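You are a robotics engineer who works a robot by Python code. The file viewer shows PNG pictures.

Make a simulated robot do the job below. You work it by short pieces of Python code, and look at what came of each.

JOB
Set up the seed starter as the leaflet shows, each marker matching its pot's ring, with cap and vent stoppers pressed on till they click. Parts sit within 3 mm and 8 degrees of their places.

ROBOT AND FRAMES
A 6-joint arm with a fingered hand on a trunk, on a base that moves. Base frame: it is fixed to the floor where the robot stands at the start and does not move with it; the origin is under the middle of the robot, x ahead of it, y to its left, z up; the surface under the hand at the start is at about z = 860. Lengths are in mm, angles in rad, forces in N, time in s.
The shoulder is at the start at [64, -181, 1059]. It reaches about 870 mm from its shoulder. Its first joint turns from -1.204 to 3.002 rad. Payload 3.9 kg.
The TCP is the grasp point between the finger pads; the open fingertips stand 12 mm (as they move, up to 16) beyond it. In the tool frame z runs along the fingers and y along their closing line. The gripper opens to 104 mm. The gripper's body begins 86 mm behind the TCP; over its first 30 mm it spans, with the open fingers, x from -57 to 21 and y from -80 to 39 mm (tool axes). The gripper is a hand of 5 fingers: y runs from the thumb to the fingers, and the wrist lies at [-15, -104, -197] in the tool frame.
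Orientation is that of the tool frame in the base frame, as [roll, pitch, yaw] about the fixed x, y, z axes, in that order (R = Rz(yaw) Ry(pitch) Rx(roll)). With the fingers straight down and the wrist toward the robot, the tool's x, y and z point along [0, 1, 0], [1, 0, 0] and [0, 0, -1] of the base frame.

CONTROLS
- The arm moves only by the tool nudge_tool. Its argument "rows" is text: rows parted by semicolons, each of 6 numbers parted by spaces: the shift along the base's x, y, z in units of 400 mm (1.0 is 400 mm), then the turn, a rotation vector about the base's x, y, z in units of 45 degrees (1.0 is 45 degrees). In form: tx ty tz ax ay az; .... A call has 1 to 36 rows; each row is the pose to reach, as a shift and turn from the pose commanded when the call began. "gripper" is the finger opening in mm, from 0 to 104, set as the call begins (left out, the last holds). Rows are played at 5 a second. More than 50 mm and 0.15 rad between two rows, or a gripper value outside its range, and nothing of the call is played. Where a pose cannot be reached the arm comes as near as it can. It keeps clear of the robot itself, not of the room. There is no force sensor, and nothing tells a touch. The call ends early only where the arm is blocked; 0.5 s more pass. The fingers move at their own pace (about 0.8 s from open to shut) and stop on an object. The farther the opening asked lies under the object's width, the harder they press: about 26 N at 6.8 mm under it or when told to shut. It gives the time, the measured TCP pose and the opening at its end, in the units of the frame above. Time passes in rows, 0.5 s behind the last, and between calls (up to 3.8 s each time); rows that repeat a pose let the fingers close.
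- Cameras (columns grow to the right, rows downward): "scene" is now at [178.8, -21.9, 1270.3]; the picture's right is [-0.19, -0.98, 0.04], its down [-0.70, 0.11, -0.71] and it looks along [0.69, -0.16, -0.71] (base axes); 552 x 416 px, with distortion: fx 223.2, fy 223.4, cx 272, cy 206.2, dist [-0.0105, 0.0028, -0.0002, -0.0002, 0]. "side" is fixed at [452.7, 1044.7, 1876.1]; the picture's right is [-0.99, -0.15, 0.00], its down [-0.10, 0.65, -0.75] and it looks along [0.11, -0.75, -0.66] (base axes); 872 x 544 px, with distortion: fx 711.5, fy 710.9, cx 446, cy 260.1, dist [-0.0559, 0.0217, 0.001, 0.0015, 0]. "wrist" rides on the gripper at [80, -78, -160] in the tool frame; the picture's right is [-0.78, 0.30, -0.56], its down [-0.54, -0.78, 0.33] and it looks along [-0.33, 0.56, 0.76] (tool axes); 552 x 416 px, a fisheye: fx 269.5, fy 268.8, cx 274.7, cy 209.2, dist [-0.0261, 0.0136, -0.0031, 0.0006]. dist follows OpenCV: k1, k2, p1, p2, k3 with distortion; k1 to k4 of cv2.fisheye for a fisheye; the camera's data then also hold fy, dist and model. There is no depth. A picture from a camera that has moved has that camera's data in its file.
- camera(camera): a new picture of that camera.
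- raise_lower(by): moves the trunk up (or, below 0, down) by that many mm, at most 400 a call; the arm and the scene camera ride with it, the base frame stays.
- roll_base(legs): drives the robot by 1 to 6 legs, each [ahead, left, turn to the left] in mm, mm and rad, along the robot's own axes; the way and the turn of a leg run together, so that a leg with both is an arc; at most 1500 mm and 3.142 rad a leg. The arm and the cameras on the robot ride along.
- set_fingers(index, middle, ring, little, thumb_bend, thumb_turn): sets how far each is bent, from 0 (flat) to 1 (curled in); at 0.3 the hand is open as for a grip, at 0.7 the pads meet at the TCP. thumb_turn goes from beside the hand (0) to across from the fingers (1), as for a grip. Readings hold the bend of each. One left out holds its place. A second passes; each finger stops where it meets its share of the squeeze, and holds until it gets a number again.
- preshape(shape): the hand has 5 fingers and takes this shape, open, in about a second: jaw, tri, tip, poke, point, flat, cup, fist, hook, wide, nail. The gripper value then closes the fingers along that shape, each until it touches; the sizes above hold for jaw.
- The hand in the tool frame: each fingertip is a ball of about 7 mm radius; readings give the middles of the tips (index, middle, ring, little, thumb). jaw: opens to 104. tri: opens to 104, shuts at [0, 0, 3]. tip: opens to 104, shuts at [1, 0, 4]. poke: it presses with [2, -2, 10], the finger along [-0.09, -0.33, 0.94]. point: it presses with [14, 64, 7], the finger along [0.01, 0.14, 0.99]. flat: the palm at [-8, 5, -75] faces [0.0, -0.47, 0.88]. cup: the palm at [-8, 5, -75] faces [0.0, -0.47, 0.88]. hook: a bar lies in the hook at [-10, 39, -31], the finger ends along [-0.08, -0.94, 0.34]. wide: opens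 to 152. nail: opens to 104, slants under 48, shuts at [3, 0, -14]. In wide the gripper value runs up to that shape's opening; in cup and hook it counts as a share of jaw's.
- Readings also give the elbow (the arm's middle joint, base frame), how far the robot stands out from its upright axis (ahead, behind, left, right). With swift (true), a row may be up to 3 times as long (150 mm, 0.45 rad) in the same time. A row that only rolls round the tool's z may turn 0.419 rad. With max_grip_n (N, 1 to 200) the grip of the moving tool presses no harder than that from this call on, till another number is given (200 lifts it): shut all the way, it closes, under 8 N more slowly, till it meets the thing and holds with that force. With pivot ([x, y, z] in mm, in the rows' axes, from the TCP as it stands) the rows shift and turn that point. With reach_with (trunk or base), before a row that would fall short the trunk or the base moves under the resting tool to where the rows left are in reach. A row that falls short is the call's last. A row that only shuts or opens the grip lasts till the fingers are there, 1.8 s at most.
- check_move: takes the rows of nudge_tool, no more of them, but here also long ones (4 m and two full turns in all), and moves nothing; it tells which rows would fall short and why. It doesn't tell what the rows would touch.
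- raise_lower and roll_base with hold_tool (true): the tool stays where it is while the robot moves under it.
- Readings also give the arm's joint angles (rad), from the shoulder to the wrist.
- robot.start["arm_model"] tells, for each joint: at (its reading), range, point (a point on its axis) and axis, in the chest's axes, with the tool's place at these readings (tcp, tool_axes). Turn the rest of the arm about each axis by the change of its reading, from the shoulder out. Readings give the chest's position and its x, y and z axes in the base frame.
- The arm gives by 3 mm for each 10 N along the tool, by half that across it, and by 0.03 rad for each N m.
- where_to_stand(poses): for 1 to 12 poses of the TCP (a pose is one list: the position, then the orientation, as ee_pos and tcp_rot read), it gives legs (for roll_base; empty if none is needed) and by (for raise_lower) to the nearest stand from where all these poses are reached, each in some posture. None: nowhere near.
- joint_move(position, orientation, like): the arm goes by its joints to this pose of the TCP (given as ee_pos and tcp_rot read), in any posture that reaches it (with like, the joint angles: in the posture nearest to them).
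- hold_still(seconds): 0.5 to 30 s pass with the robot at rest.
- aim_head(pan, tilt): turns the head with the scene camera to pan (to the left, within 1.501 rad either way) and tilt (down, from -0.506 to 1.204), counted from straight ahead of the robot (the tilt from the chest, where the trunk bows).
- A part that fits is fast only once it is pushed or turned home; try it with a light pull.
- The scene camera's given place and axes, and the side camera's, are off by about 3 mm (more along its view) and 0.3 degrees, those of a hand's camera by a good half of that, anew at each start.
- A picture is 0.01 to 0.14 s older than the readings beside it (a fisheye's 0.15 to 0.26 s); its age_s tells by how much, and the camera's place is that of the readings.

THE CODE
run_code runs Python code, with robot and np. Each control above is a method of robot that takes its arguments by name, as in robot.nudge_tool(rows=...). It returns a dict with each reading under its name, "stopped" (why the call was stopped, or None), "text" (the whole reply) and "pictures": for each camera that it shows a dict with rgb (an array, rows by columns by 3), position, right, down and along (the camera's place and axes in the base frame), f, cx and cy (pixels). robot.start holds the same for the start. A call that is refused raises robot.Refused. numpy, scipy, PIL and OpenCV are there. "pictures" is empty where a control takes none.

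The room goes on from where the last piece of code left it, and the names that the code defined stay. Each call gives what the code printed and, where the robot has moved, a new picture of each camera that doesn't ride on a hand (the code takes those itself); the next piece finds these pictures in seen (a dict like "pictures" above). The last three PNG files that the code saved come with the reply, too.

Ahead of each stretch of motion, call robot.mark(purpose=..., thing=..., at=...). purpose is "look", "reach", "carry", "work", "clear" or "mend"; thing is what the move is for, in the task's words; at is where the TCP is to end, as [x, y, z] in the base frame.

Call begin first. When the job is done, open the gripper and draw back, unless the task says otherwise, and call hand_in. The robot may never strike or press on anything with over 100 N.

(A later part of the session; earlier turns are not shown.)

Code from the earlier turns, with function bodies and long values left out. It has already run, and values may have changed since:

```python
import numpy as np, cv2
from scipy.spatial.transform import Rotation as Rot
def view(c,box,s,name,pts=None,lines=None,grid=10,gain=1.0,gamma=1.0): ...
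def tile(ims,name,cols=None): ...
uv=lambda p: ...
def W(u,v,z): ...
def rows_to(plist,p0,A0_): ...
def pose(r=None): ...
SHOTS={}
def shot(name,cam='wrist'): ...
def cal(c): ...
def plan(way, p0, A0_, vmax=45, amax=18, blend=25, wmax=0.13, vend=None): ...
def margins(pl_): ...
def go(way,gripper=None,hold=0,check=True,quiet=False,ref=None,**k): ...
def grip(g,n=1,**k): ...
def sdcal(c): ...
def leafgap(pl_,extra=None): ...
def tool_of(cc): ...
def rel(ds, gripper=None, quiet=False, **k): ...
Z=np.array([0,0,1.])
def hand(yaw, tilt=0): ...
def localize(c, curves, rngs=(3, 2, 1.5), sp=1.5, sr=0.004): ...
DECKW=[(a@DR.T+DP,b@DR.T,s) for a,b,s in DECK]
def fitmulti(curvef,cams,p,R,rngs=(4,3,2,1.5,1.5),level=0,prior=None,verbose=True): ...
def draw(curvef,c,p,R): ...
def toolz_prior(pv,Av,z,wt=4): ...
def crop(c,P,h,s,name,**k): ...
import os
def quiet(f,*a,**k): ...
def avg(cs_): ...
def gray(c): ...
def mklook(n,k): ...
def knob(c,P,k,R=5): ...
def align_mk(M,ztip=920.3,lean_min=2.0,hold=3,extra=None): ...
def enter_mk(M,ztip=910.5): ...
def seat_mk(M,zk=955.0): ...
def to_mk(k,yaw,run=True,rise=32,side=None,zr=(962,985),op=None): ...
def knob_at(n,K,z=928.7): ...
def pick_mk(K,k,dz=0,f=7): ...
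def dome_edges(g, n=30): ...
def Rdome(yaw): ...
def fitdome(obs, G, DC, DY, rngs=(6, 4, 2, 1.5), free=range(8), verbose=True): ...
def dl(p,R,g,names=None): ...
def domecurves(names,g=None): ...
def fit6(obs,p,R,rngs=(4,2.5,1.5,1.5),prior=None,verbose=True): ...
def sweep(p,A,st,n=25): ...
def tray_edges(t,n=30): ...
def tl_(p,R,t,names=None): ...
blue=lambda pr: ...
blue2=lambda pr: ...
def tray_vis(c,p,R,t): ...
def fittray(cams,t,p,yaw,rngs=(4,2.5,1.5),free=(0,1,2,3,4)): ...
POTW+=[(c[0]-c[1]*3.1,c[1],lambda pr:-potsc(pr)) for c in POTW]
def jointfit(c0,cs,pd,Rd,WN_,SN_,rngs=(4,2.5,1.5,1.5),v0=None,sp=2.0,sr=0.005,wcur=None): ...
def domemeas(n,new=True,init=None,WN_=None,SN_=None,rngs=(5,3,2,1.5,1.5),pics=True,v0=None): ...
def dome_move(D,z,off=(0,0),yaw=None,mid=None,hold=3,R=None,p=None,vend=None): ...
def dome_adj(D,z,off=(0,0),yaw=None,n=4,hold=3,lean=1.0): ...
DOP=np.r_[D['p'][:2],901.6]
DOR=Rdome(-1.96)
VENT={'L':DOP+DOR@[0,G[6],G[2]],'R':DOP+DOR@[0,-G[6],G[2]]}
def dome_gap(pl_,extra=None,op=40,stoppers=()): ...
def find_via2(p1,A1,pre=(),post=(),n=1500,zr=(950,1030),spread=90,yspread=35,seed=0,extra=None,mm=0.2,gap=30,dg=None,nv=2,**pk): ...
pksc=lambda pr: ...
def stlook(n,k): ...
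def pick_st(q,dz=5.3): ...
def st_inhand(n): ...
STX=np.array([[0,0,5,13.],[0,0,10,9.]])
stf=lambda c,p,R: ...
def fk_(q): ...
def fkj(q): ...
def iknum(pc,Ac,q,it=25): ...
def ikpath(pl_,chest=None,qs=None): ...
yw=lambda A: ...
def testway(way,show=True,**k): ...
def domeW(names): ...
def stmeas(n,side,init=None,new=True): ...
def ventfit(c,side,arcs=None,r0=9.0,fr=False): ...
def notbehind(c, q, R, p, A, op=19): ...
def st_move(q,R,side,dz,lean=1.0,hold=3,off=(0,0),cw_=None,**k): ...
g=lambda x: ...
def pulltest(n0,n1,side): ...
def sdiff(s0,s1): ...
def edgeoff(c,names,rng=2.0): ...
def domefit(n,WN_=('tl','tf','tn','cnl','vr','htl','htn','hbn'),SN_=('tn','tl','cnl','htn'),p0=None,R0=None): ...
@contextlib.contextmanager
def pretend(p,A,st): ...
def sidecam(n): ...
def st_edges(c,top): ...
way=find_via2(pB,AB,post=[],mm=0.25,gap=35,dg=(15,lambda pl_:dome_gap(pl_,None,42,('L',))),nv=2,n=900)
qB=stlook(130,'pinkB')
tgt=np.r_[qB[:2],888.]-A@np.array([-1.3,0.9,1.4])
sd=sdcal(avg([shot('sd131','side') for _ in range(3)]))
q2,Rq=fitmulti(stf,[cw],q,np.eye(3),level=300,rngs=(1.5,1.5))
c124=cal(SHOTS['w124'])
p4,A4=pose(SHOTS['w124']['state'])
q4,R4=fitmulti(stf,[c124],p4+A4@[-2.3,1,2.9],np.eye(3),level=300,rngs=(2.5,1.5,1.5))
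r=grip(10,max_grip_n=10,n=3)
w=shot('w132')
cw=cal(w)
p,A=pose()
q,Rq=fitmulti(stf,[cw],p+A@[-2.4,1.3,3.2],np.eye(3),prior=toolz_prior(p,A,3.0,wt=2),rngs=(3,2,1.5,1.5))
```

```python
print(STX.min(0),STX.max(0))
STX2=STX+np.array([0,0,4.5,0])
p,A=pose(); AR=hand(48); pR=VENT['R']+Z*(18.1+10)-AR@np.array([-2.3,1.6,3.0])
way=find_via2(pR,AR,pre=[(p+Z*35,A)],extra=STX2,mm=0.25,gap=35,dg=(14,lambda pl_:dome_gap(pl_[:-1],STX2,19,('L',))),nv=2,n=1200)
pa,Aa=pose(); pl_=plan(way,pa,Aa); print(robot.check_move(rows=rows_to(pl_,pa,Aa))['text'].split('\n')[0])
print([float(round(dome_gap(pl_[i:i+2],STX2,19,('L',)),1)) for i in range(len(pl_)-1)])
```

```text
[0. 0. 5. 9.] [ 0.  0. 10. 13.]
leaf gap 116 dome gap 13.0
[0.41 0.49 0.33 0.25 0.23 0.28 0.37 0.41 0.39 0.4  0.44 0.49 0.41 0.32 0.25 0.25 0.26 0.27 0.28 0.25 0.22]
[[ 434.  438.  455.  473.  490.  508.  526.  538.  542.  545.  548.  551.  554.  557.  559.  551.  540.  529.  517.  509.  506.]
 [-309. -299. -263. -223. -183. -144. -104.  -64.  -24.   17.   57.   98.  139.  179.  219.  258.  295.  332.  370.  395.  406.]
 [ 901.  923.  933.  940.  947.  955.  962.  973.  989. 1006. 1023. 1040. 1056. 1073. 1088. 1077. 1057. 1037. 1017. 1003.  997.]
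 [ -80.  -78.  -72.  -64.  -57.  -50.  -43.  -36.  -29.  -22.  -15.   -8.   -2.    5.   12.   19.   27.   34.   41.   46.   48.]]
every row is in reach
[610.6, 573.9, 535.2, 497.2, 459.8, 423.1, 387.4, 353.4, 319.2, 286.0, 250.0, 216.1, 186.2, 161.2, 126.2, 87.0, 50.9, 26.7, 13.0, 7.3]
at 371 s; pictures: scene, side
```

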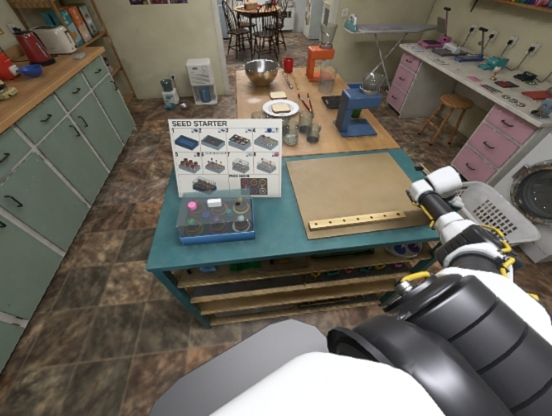

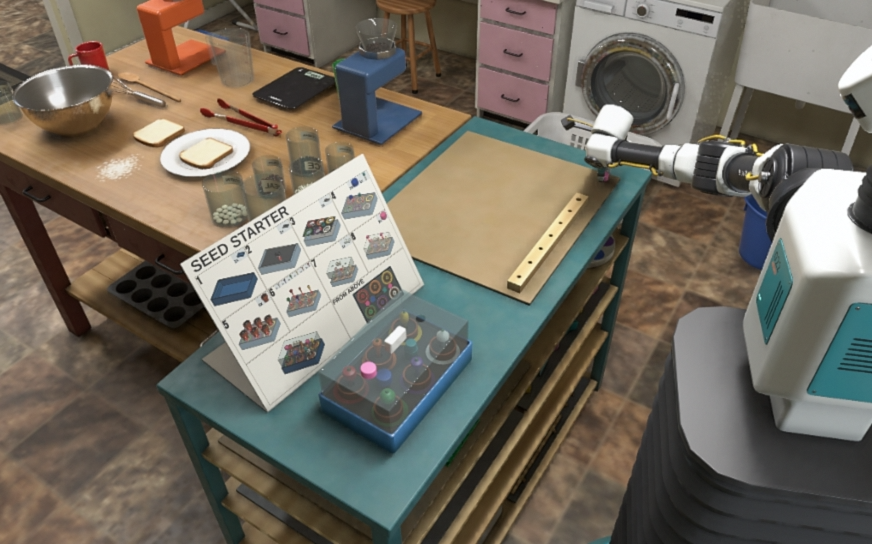

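```python
way=[(pa+Z*35,Aa),(W(538,-80,962),hand(-38)),(W(538,250,1012),hand(21)),(W(512,385,1012),hand(44)),(pR,AR)]
pl_=plan(way,pa,Aa); t=robot.check_move(rows=rows_to(pl_,pa,Aa))['text'].split('\n')[0]; m=margins(pl_)
gaps=[float(round(dome_gap(pl_[i:i+2],STX2,19,('L',)),1)) for i in range(len(pl_)-1)]; print(t,m,gaps,leafgap(pl_,STX2))
if 'every row' in t and m.min()>0.18 and min(gaps)>7:
    robot.mark(purpose='carry',thing='second vent stopper',at=[float(x) for x in VENT['R']+Z*17])
    r=go(way,hold=3)
    q,R,cw,cs=stmeas(133,'R',init=[-2.3,1.6,3.0])
    pv,Av=tool_of(cw)
    for c in (cw,cs):
        fitmulti(stf,[c],q,R,rngs=(1.5,1.5),prior=lambda p,R_:np.r_[np.tile((p[2]-q[2])*1.0,20)])
        ventfit(c,'R',notbehind(c,q,R,pv,Av),8.6)
```

```text
every row is in reach [0.41 0.5  0.35 0.27 0.26 0.3  0.38 0.44 0.42 0.43 0.46 0.5  0.56 0.53 0.47 0.42 0.37 0.33 0.29 0.25 0.22] [611.3, 575.9, 538.2, 501.2, 464.7, 428.8, 393.4, 358.1, 323.5, 288.7, 253.7, 214.2, 173.6, 134.0, 96.3, 60.0, 31.1, 21.4, 13.4, 7.3] 95.66309752644459
t 377.0 rows 24 tcp [622.2 178.9 996.5] err [-0.66 -2.31 -0.9 ] rot err mrad [ 5.15 -1.53 -2.86] grip 18.2 stopped None
localize shift [-1.66  6.06  1.01] mrad [-3.81  8.86 -8.43] inl 353 / 531
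tool by vision - reading [-3.95  3.28] 2.9
inl [150] top uv [504.58 406.35] z 997.7 lean [2.84 3.13] in tool [-1.79  1.2   1.71] | plug end - vent [-5.2  -0.06] 13.4
uv [504.45 406.47] z 997.7 lean (u,v) deg [3.02 3.79] inl 98 / 118
vent off uv [0. 0.] r 8.6 n 0 inl 1
uv [504.92 405.39] z 997.7 lean (u,v) deg [-1.27 -0.36] inl 103 / 113
vent off uv [-0.09 -0.94] r 8.6 n 21 inl 22
at 377 s; pictures: scene, side, a.png
```

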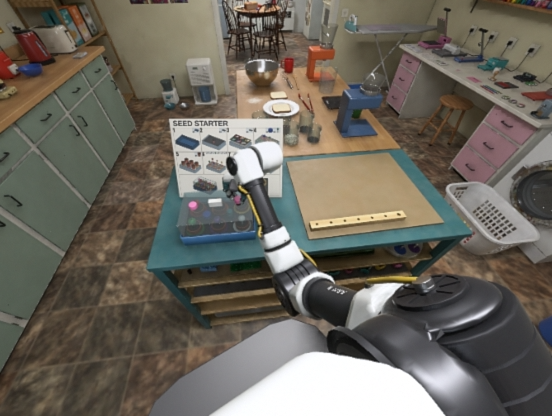

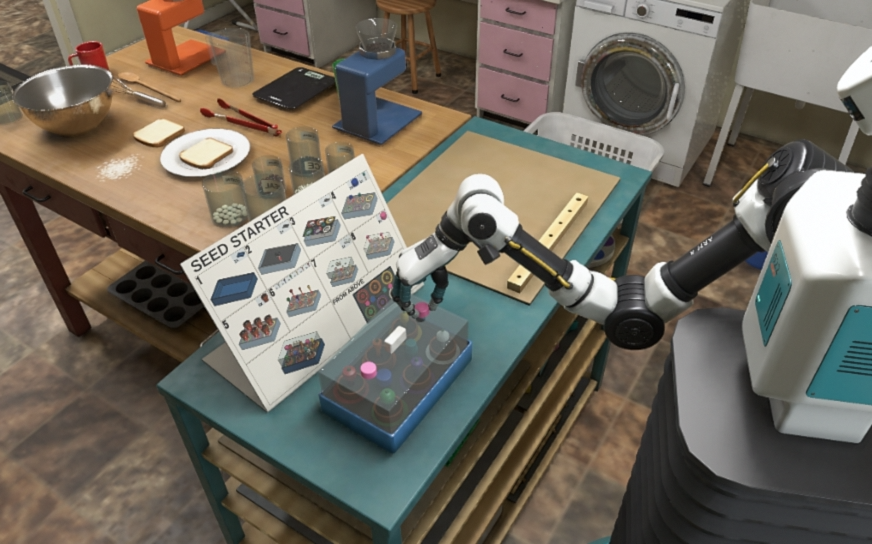

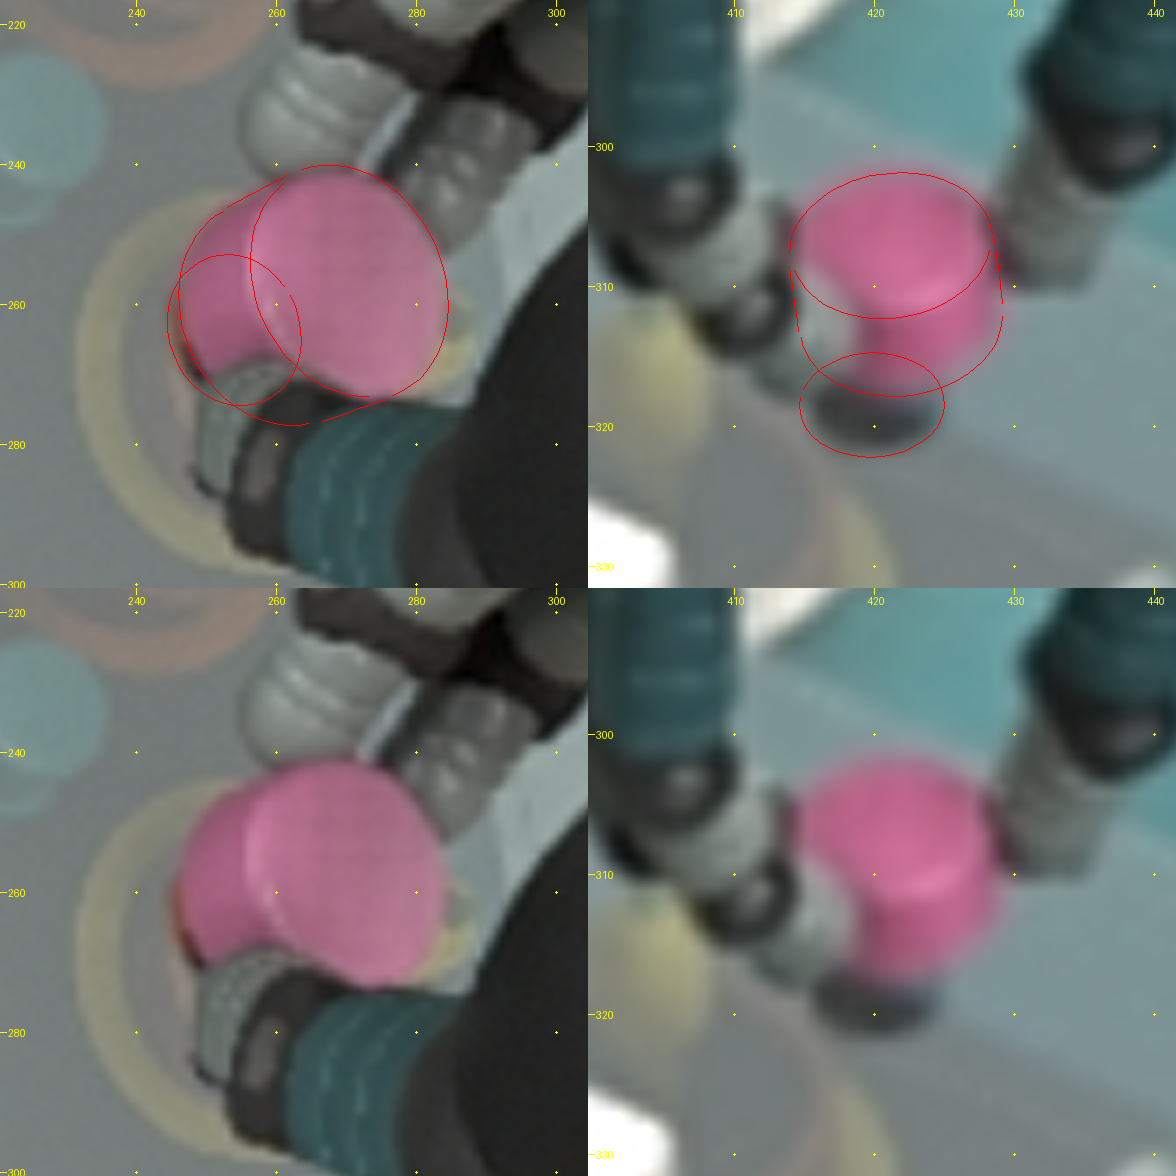

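```python
c128=quiet(localize,cal(SHOTS['w128']),DECKW+POTW+domeW(['tl','tr','tf','vr']),rngs=(4,2.5,1.5),sp=2,sr=.005)
for c in (c128,sidecam(128),sidecam(130)): ventfit(c,'R',None,8.6)
o=domefit(133,WN_=('tl','tf','tn','tr','htr','htn','hbn'),SN_=('tn','tl','tf','cnl','htn')); print('vent R from dome',uv(o[0]+o[1]@(DOR.T@(VENT['R']-DOP))),uv(VENT['R']))
# the seated left stopper seen from here
qL,RL=fitmulti(stf,[cw,cs],VENT['L']+Z*13,np.eye(3),level=100,rngs=(3,2,1.5)); print(uv(qL-VENT['L']))
view(cw,(20,40,400,416),3,'a.png',grid=50,gamma=.8,lines=[c_[0] for c_ in DECKW+POTW+domeW(['tl','tr','tf','tn','vr'])]+draw(stf,cw,qL,RL))
```

```text
vent off uv [-0.48 -1.56] r 8.6 n 37 inl 28
vent off uv [-0.09 -1.17] r 8.6 n 46 inl 45
vent off uv [-0.11 -1.09] r 8.6 n 45 inl 44
133 centre [1.79 3.45] 902.5 lean [-0.75 -0.98] yaw -1.7 vent L [513.64 556.61] 968.5
vent R from dome [508.95 407.59] [508.88 405.43]
uv [513.54 554.4 ] z 980.9 lean (u,v) deg [ 0.32 -1.04] inl 184 / 214
[-0.73 -0.05]
at 377 s; pictures: a.png
```

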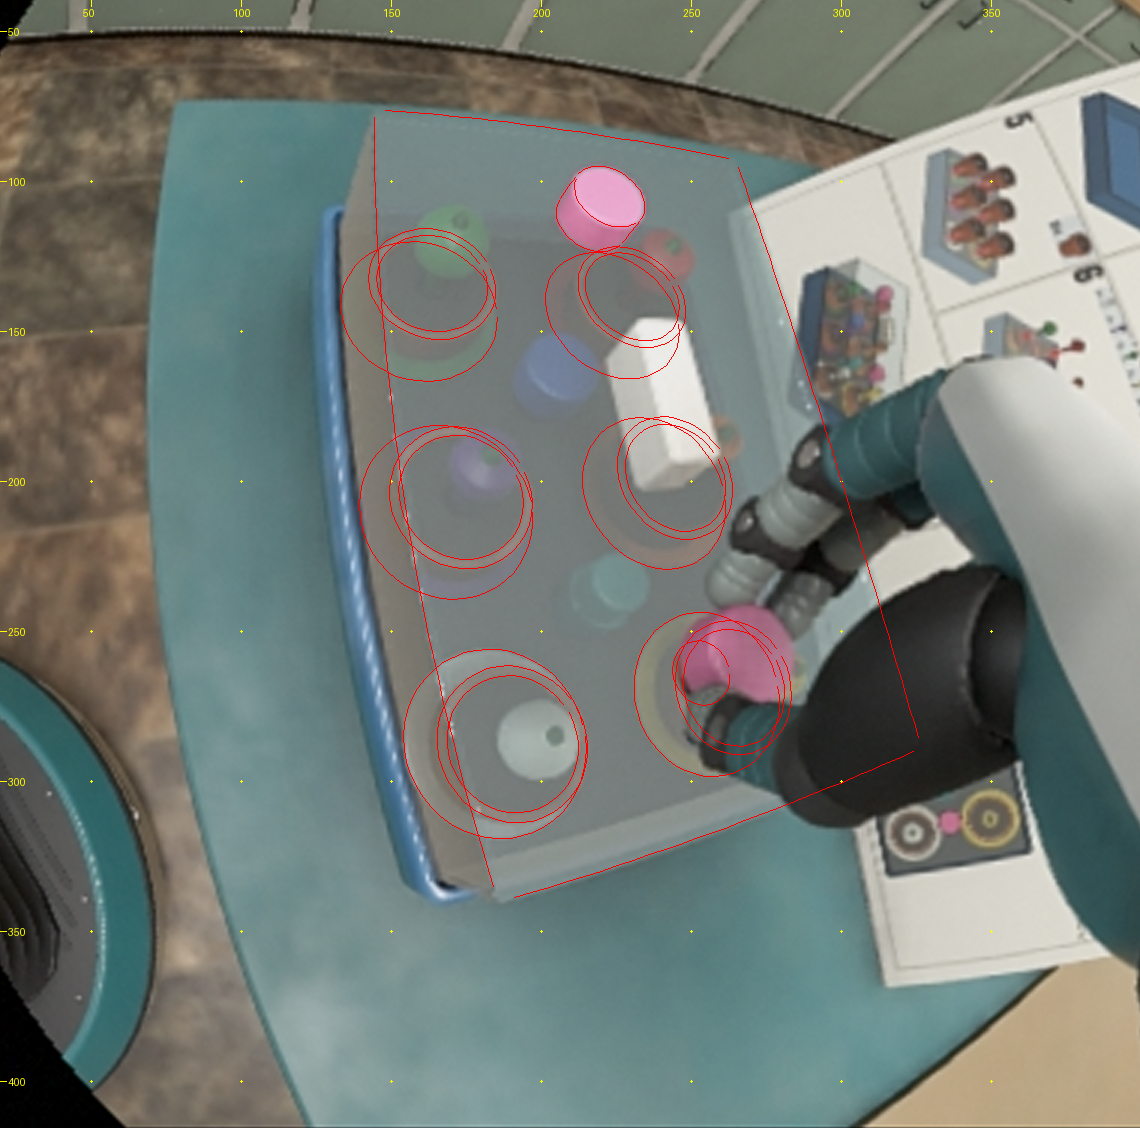

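```python
VENT['R']=VENT['R']+W(-0.4,-0.6,0)
Rl=Rot.from_rotvec(np.cross(Z,W(np.radians(3.6),np.radians(2.5),0))).as_matrix()
r=st_move(q,Rl,'R',4.5,lean=0.55,amax=6)
q,R,cw,cs=stmeas(134,'R',init=[-2.3,1.6,2.5])
pv,Av=tool_of(cw)
for c in (cw,cs):
    fitmulti(stf,[c],q,R,rngs=(1.5,1.5),prior=lambda p,R_:np.r_[np.tile((p[2]-q[2])*1.0,20)])
qL,RL=fitmulti(stf,[cw,cs],VENT['L']+Z*13,np.eye(3),level=100,rngs=(3,2,1.5)); print(uv(qL-VENT['L']))
```

```text
shift [ 4.36 -1.21] -8.9 turn [ 0.51 -2.35  0.  ]
t 378.3 rows 6 tcp [625.5 176.6 988.9] err [-0.27  0.49  1.3 ] rot err mrad [0.57 4.63 0.01] grip 18.1 stopped None
localize shift [-2.38  2.29 -0.13] mrad [-2.88  6.49 -8.74] inl 351 / 567
tool by vision - reading [-1.33  2.15] 0.5
inl [159] top uv [511.38 404.4 ] z 986.9 lean [-0.45  0.81] in tool [-1.93  1.31  2.53] | plug end - vent [ 3.04 -0.68] 2.5
uv [511.63 404.53] z 986.9 lean (u,v) deg [0.98 1.47] inl 98 / 117
uv [511.05 403.98] z 986.9 lean (u,v) deg [-2.28 -1.88] inl 103 / 111
uv [513.57 554.35] z 980.9 lean (u,v) deg [-0.69 -1.6 ] inl 191 / 214
[-0.7  -0.09]
at 378 s; pictures: scene, side, a.png
```

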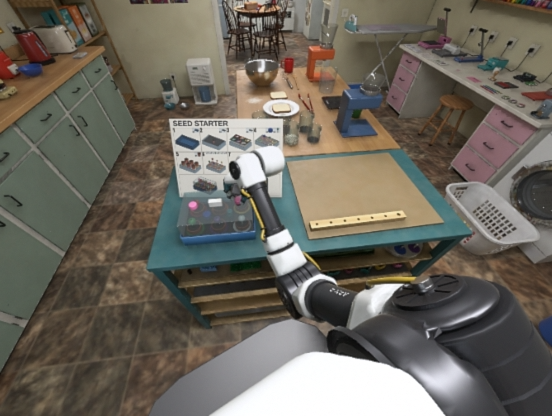

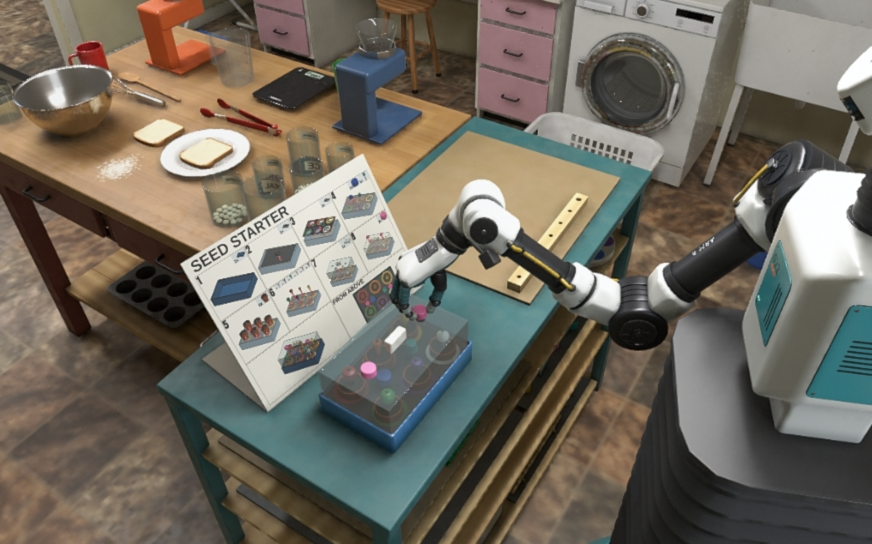

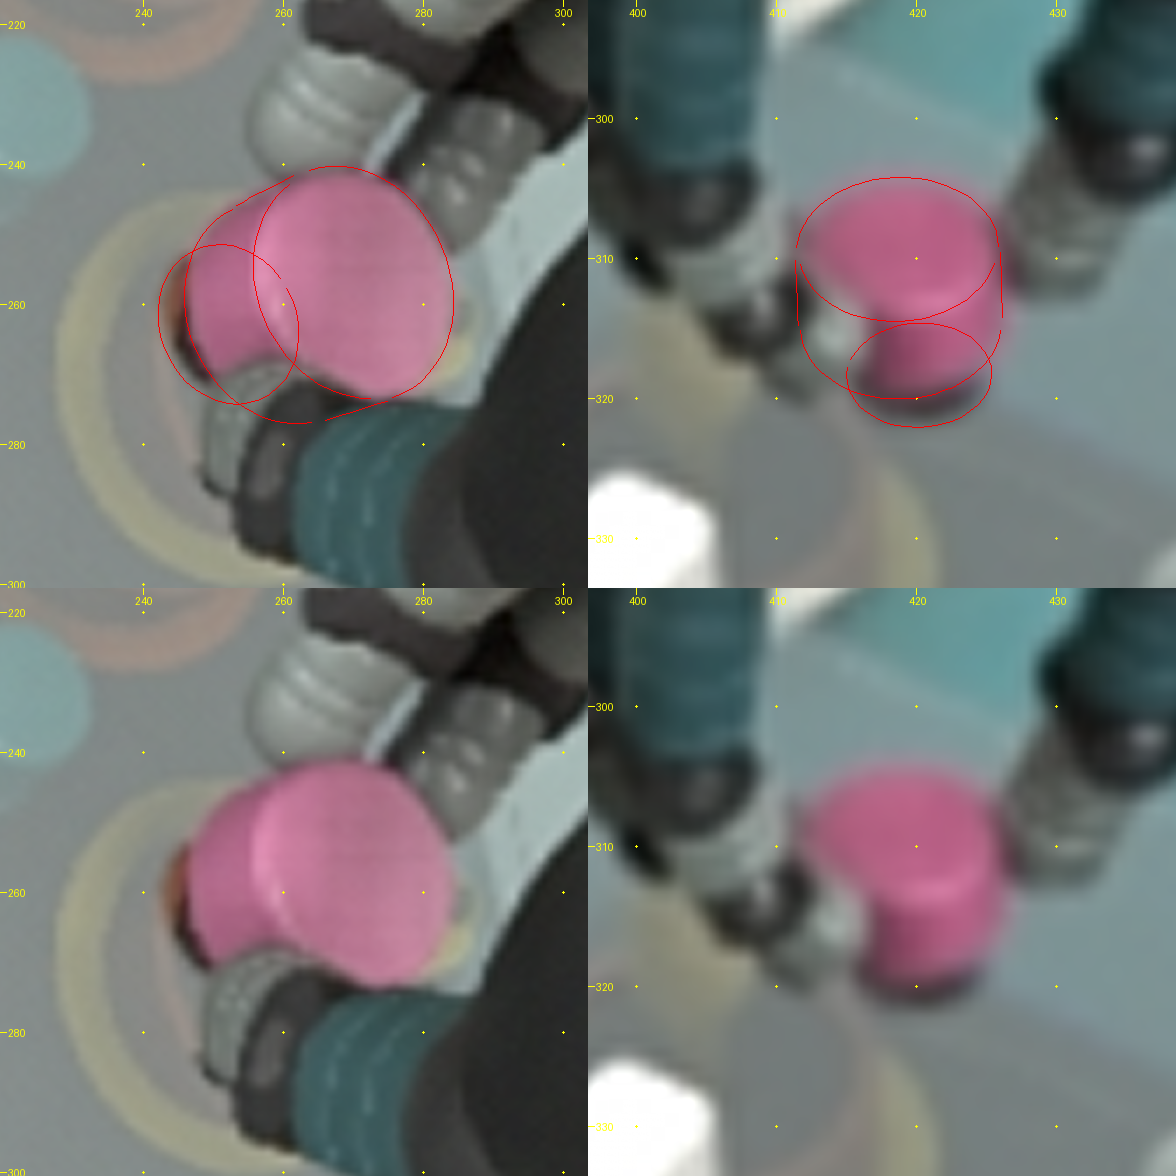

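```python
d=W(-2.7,0.6,0)
r=rel([d*.6-Z*.2,d-Z*.6,d-Z*.6,d-Z*.6,d-Z*.6])
q,R,cw,cs=stmeas(135,'R',init=[-2.0,1.4,2.5])
for c in (cw,cs):
    fitmulti(stf,[c],q,R,rngs=(1.5,1.5),prior=lambda p,R_:np.r_[np.tile((p[2]-q[2])*1.0,20)])
qL,RL=fitmulti(stf,[cw,cs],VENT['L']+Z*13,np.eye(3),level=100,rngs=(3,2,1.5)); print(uv(qL-VENT['L']),uv(VENT['R']))
```

```text
t 379.4 moved uv [-2.93  2.9 ] dz -1.9 z 987.0 grip 16.7 None
localize shift [ 0.16  2.11 -0.39] mrad [-1.61  4.89 -6.49] inl 359 / 557
tool by vision - reading [-1.09  0.11] 1.4
inl [151] top uv [508.74 405.18] z 985.9 lean [0.02 2.12] in tool [-2.03  1.28  2.64] | plug end - vent [ 0.25 -0.32] 1.5
uv [508.79 405.26] z 985.9 lean (u,v) deg [0.38 2.9 ] inl 92 / 116
uv [508.03 404.4 ] z 985.9 lean (u,v) deg [-4.51 -3.07] inl 103 / 110
uv [513.65 554.33] z 980.8 lean (u,v) deg [-0.36 -1.47] inl 189 / 214
[-0.63 -0.11] [508.48 404.83]
at 379 s; pictures: scene, side, a.png
```

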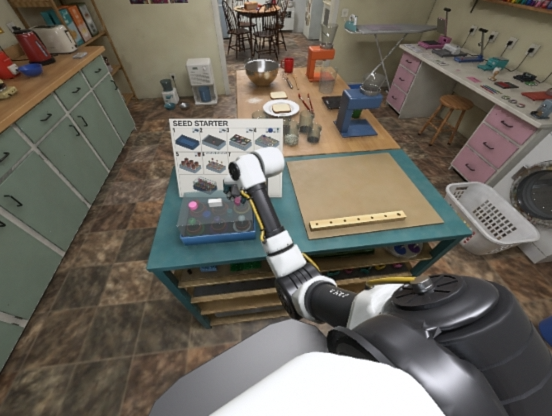

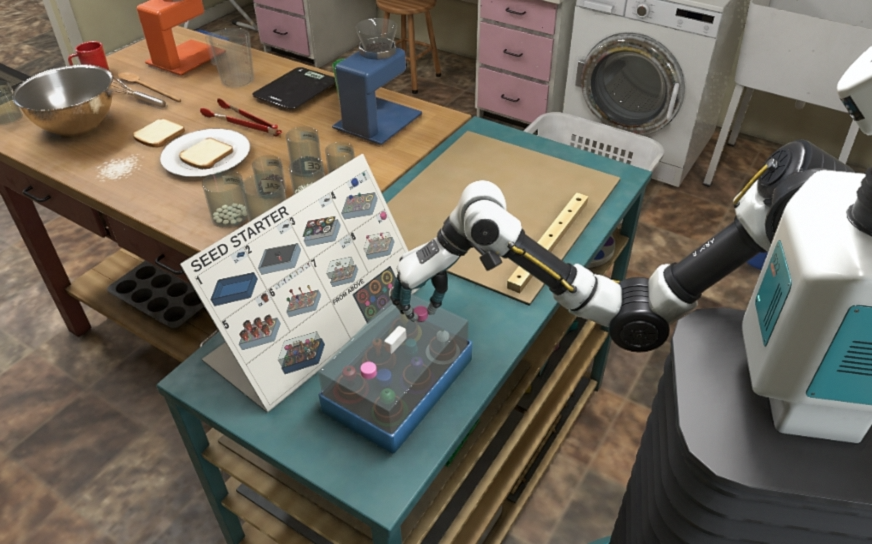

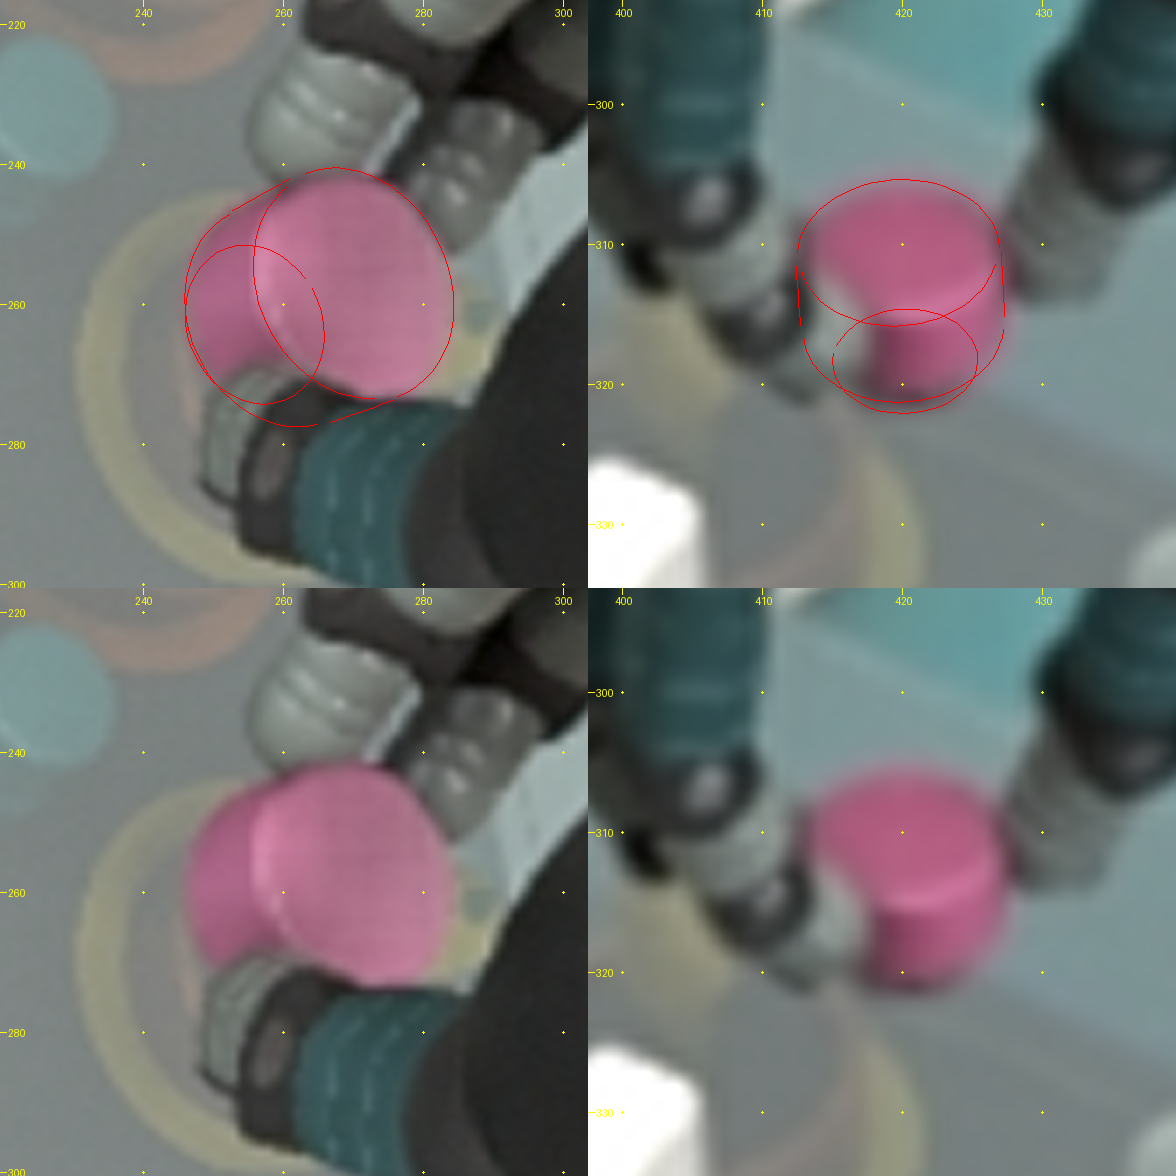

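```python
robot.mark(purpose='work',thing='second vent stopper',at=[float(x) for x in VENT['R']+Z*16])
r=rel([Z*-x for x in (1.5,3.3,5,5.6,5.6,5.6,5.6)],max_grip_n=12)
print(r['fingertips'],np.array(r['chest axes'])[2]*1000)
q,R,cw,cs=stmeas(136,'R',init=[-2.0,1.4,2.5])
for c in (cw,cs):
    fitmulti(stf,[c],q,R,rngs=(1.5,1.5),prior=lambda p,R_:np.r_[np.tile((p[2]-q[2])*1.0,20)])
qL,RL=fitmulti(stf,[cw,cs],VENT['L']+Z*13,np.eye(3),level=100,rngs=(3,2,1.5)); print(uv(qL-VENT['L']))
```

```text
t 380.9 moved uv [-0.59 -1.98] dz -4.4 z 982.6 grip 16.7 None
[[8.2, 13.6, 4.4], [-9.3, 15.6, 4.3], [-26.7, -4.4, -66.4], [-36.9, -6.3, -69.7], [0.2, -17.6, 3.1]] [   4.4   -2.1 1000. ]
localize shift [0.25 2.29 1.25] mrad [-7.42 -0.74 -8.55] inl 353 / 531
tool by vision - reading [-0.39  2.65] 1.5
inl [142] top uv [508.5  405.65] z 982.1 lean [-0.51  4.3 ] in tool [-1.84  1.02  2.08] | plug end - vent [ 0.17 -0.53] -2.2
uv [508.61 405.73] z 982.1 lean (u,v) deg [-0.34  4.51] inl 91 / 115
uv [507.52 404.75] z 982.1 lean (u,v) deg [-5.99 -3.12] inl 101 / 112
uv [513.62 554.21] z 980.7 lean (u,v) deg [-1.   -0.59] inl 203 / 214
[-0.65 -0.23]
at 381 s; pictures: scene, side, a.png
```

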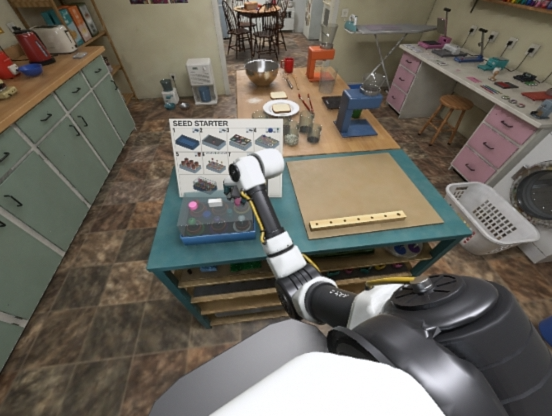

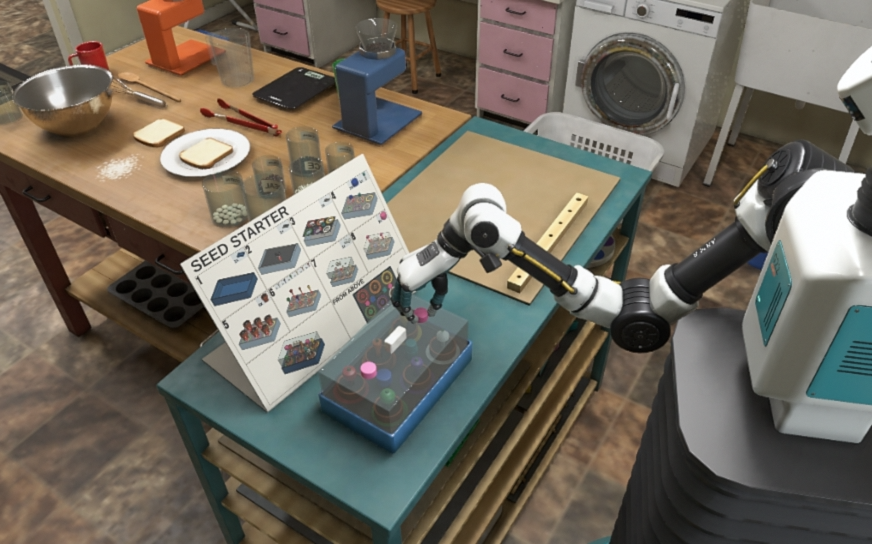

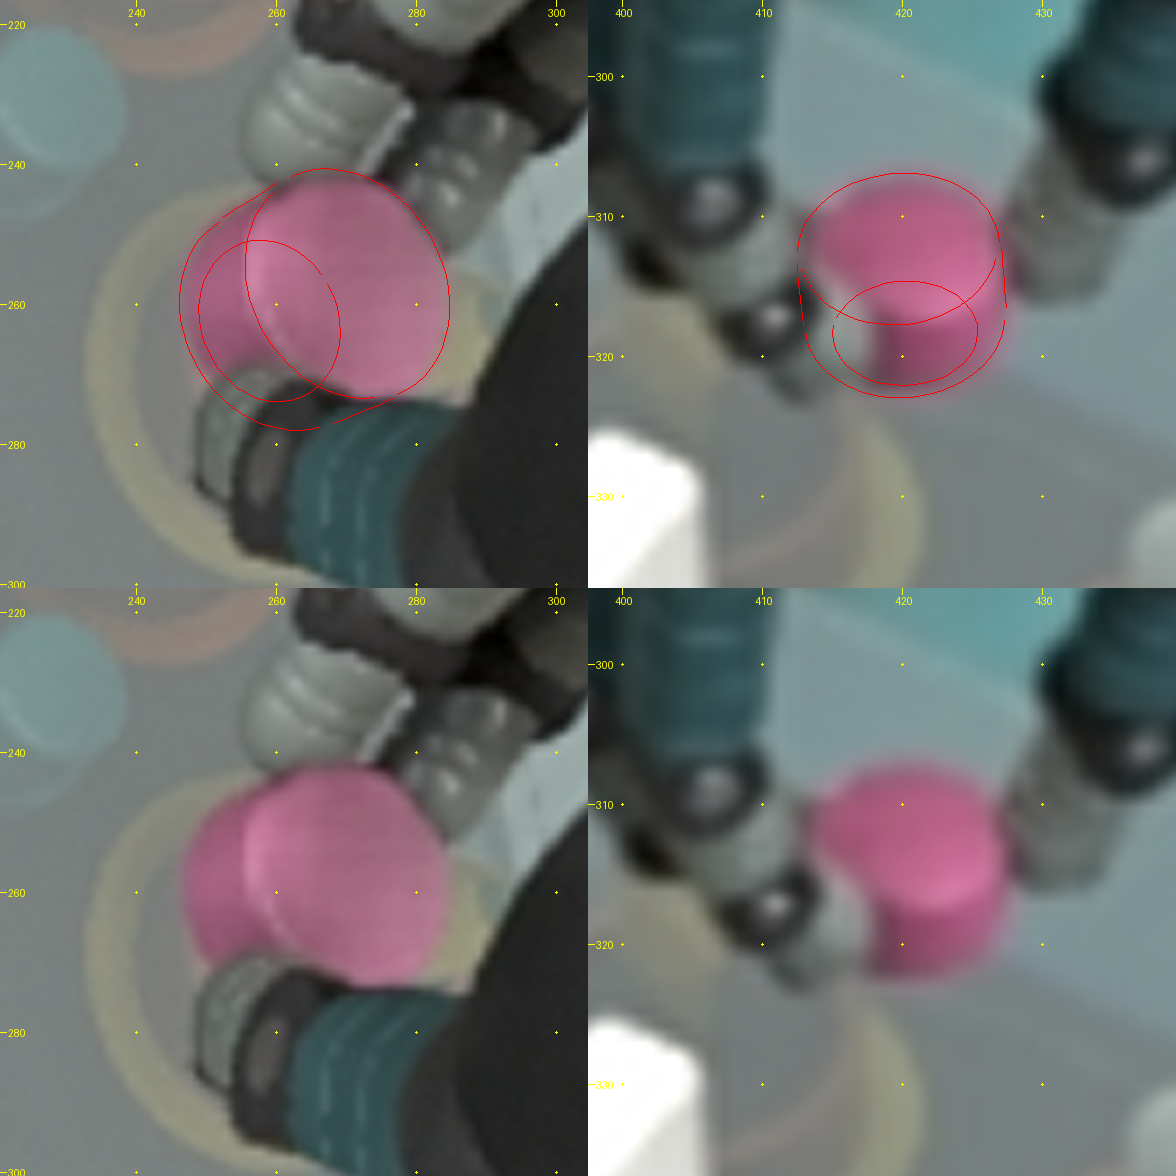

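```python
r=rel([Z*-x for x in (0.5,1.5,3.5,6,8.5,11,13,14,14,14,14)],max_grip_n=24)
print(r['fingertips'],r['tcp_rot'],np.array(r['chest axes'])[2]*1000)
q,R,cw,cs=stmeas(137,'R',init=[-2.0,1.4,2.0])
qL,RL=fitmulti(stf,[cw,cs],VENT['L']+Z*13,np.eye(3),level=100,rngs=(3,2,1.5)); print(uv(qL-VENT['L']))
```

```text
t 383.4 moved uv [0.29 0.88] dz -2.4 z 980.2 grip 16.0 None
[[8.8, 13.7, 3.2], [-9.3, 15.6, 4.3], [-26.7, -4.4, -66.4], [-36.9, -6.3, -69.7], [0.0, -16.2, 2.6]] [3.094, 0.01, 2.012] [   1.9   -1.5 1000. ]
localize shift [ 0.65  2.25 -0.02] mrad [-6.03  1.44 -5.99] inl 361 / 543
tool by vision - reading [-0.74  1.32] 1.5
inl [138] top uv [508.98 405.87] z 980.7 lean [-1.17  4.35] in tool [-1.79  1.9   1.12] | plug end - vent [ 0.86 -0.33] -3.7
uv [513.7  554.28] z 980.7 lean (u,v) deg [-0.59 -1.43] inl 187 / 214
[-0.57 -0.16]
at 383 s; pictures: scene, side, a.png
```

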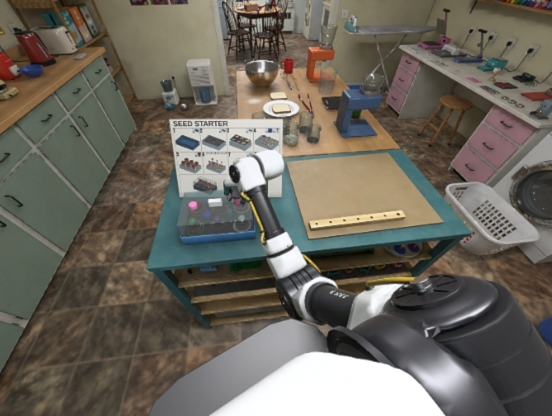

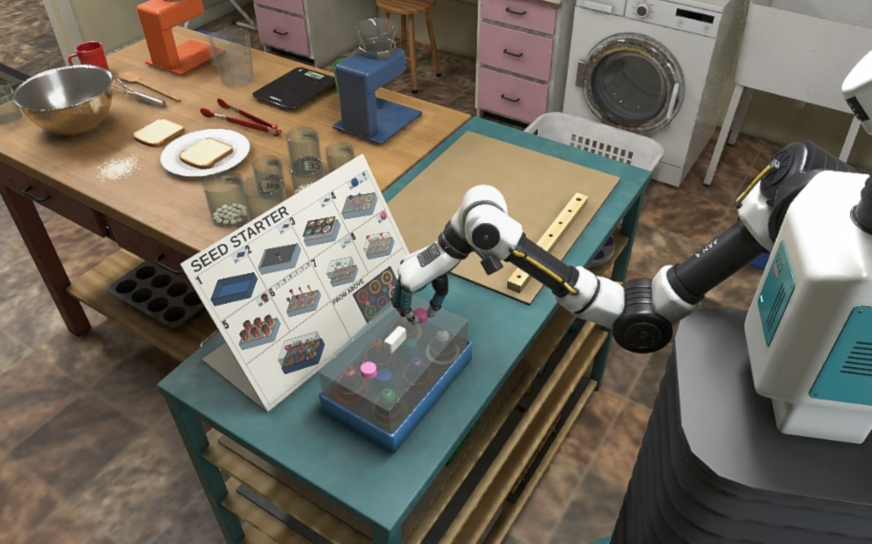

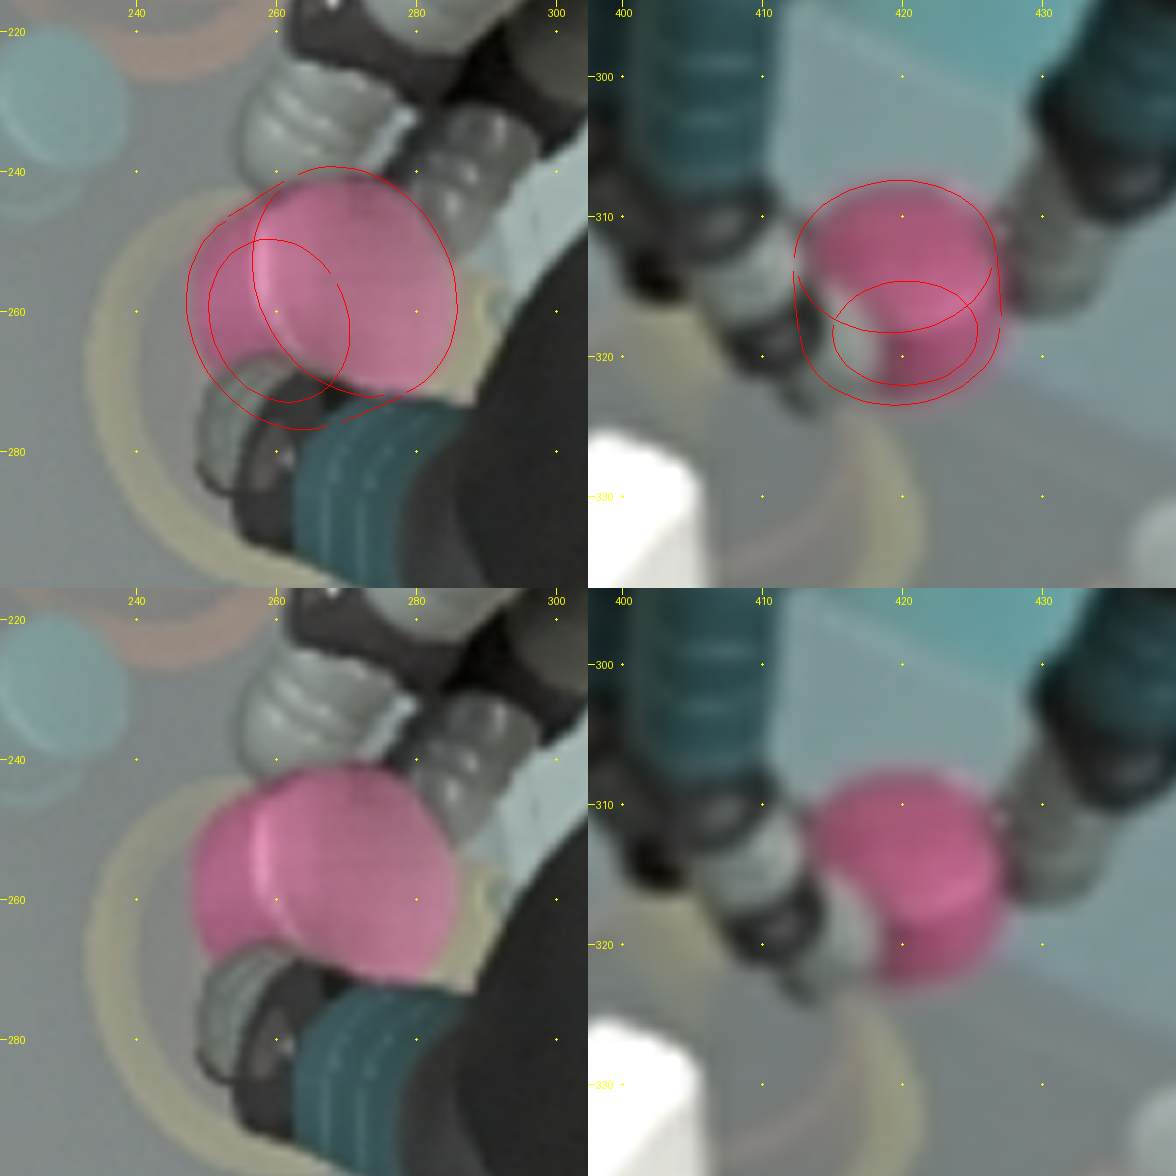

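```python
r=rel([Z*x for x in (3,6,9,11.5,13.5,15.2,16.3,16.3,16.3,16.3)],max_grip_n=14)
print(r['fingertips'],r['tcp_rot'],np.array(r['chest axes'])[2]*1000)
q,R,cw,cs=stmeas(138,'R',init=[-2.0,1.4,2.5])
for n in (136,137,138):
    print(n,edgeoff(sidecam(n),['tn','tl','tr','htn']), st_edges(sidecam(n),VENT['R']+Z*13.8))
    o=domefit(n,WN_=('tl','tf','tn','tr','htr','htn','hbn'),SN_=('tn','tl','tf','tr','cnl','htn')); vr=o[0]+o[1]@(DOR.T@(VENT['R']-DOP)); print('   vent R',uv(vr),round(vr[2],1))
tile([view(sidecam(138),(305,275,485,460),4,'t.png',grid=50),view(sdiff(sidecam(137),sidecam(138)),(305,275,485,460),4,'t.png',grid=50)],'b.png',cols=2); os.remove('t.png')
```

```text
t 385.5 moved uv [-1.34  0.1 ] dz 4.8 z 985.0 grip 15.7 None
[[8.7, 15.1, 4.0], [-9.2, 17.0, 5.1], [-26.7, -4.4, -66.4], [-36.9, -6.3, -69.7], [0.5, -17.6, 2.7]] [3.102, 0.004, 2.015] [   4.8   -2.2 1000. ]
localize shift [1.   2.61 1.3 ] mrad [-2.79 -2.68 -6.65] inl 348 / 511
tool by vision - reading [0.28 1.83] -0.0
inl [148] top uv [508.31 406.6 ] z 983.0 lean [-0.36  4.23] in tool [-1.46  1.73  2.03] | plug end - vent [-0.07  0.44] -1.4
136 {'tn': [0.25, 0.14, -0.02], 'tl': [0.35, 0.24, -0.14], 'tr': [0.02, 0.04, 0.23], 'htn': [0.47, 0.52, 0.59]} [0.59, -0.57, -0.97, -0.01, None]
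136 centre [1.64 0.9 ] 902.8 lean [-0.71  0.14] yaw -2.11 vent L [514.09 555.31] 967.4
   vent R [507.9  405.71] 967.7
137 {'tn': [0.3, 0.16, -0.06], 'tl': [0.41, 0.3, -0.09], 'tr': [-0.09, -0.02, 0.04], 'htn': [0.53, 0.54, 0.64]} [-0.0, 0.33, -0.47, -0.25, -1.28]
137 centre [1.46 0.9 ] 902.7 lean [-0.55  0.16] yaw -2.18 vent L [514.18 555.32] 967.2
   vent R [507.81 405.74] 967.6
138 {'tn': [-0.25, -0.22, -0.08], 'tl': [0.77, 0.62, 0.23], 'tr': [0.73, 0.75, 0.94], 'htn': [0.13, 0.22, 0.12]} [0.98, -0.4, -1.22, -0.36, None]
138 centre [0.78 0.38] 903.8 lean [-0.19  0.82] yaw -2.22 vent L [513.95 555.53] 967.5
   vent R [507.48 405.96] 969.6
at 386 s; pictures: scene, side, a.png, b.png
```

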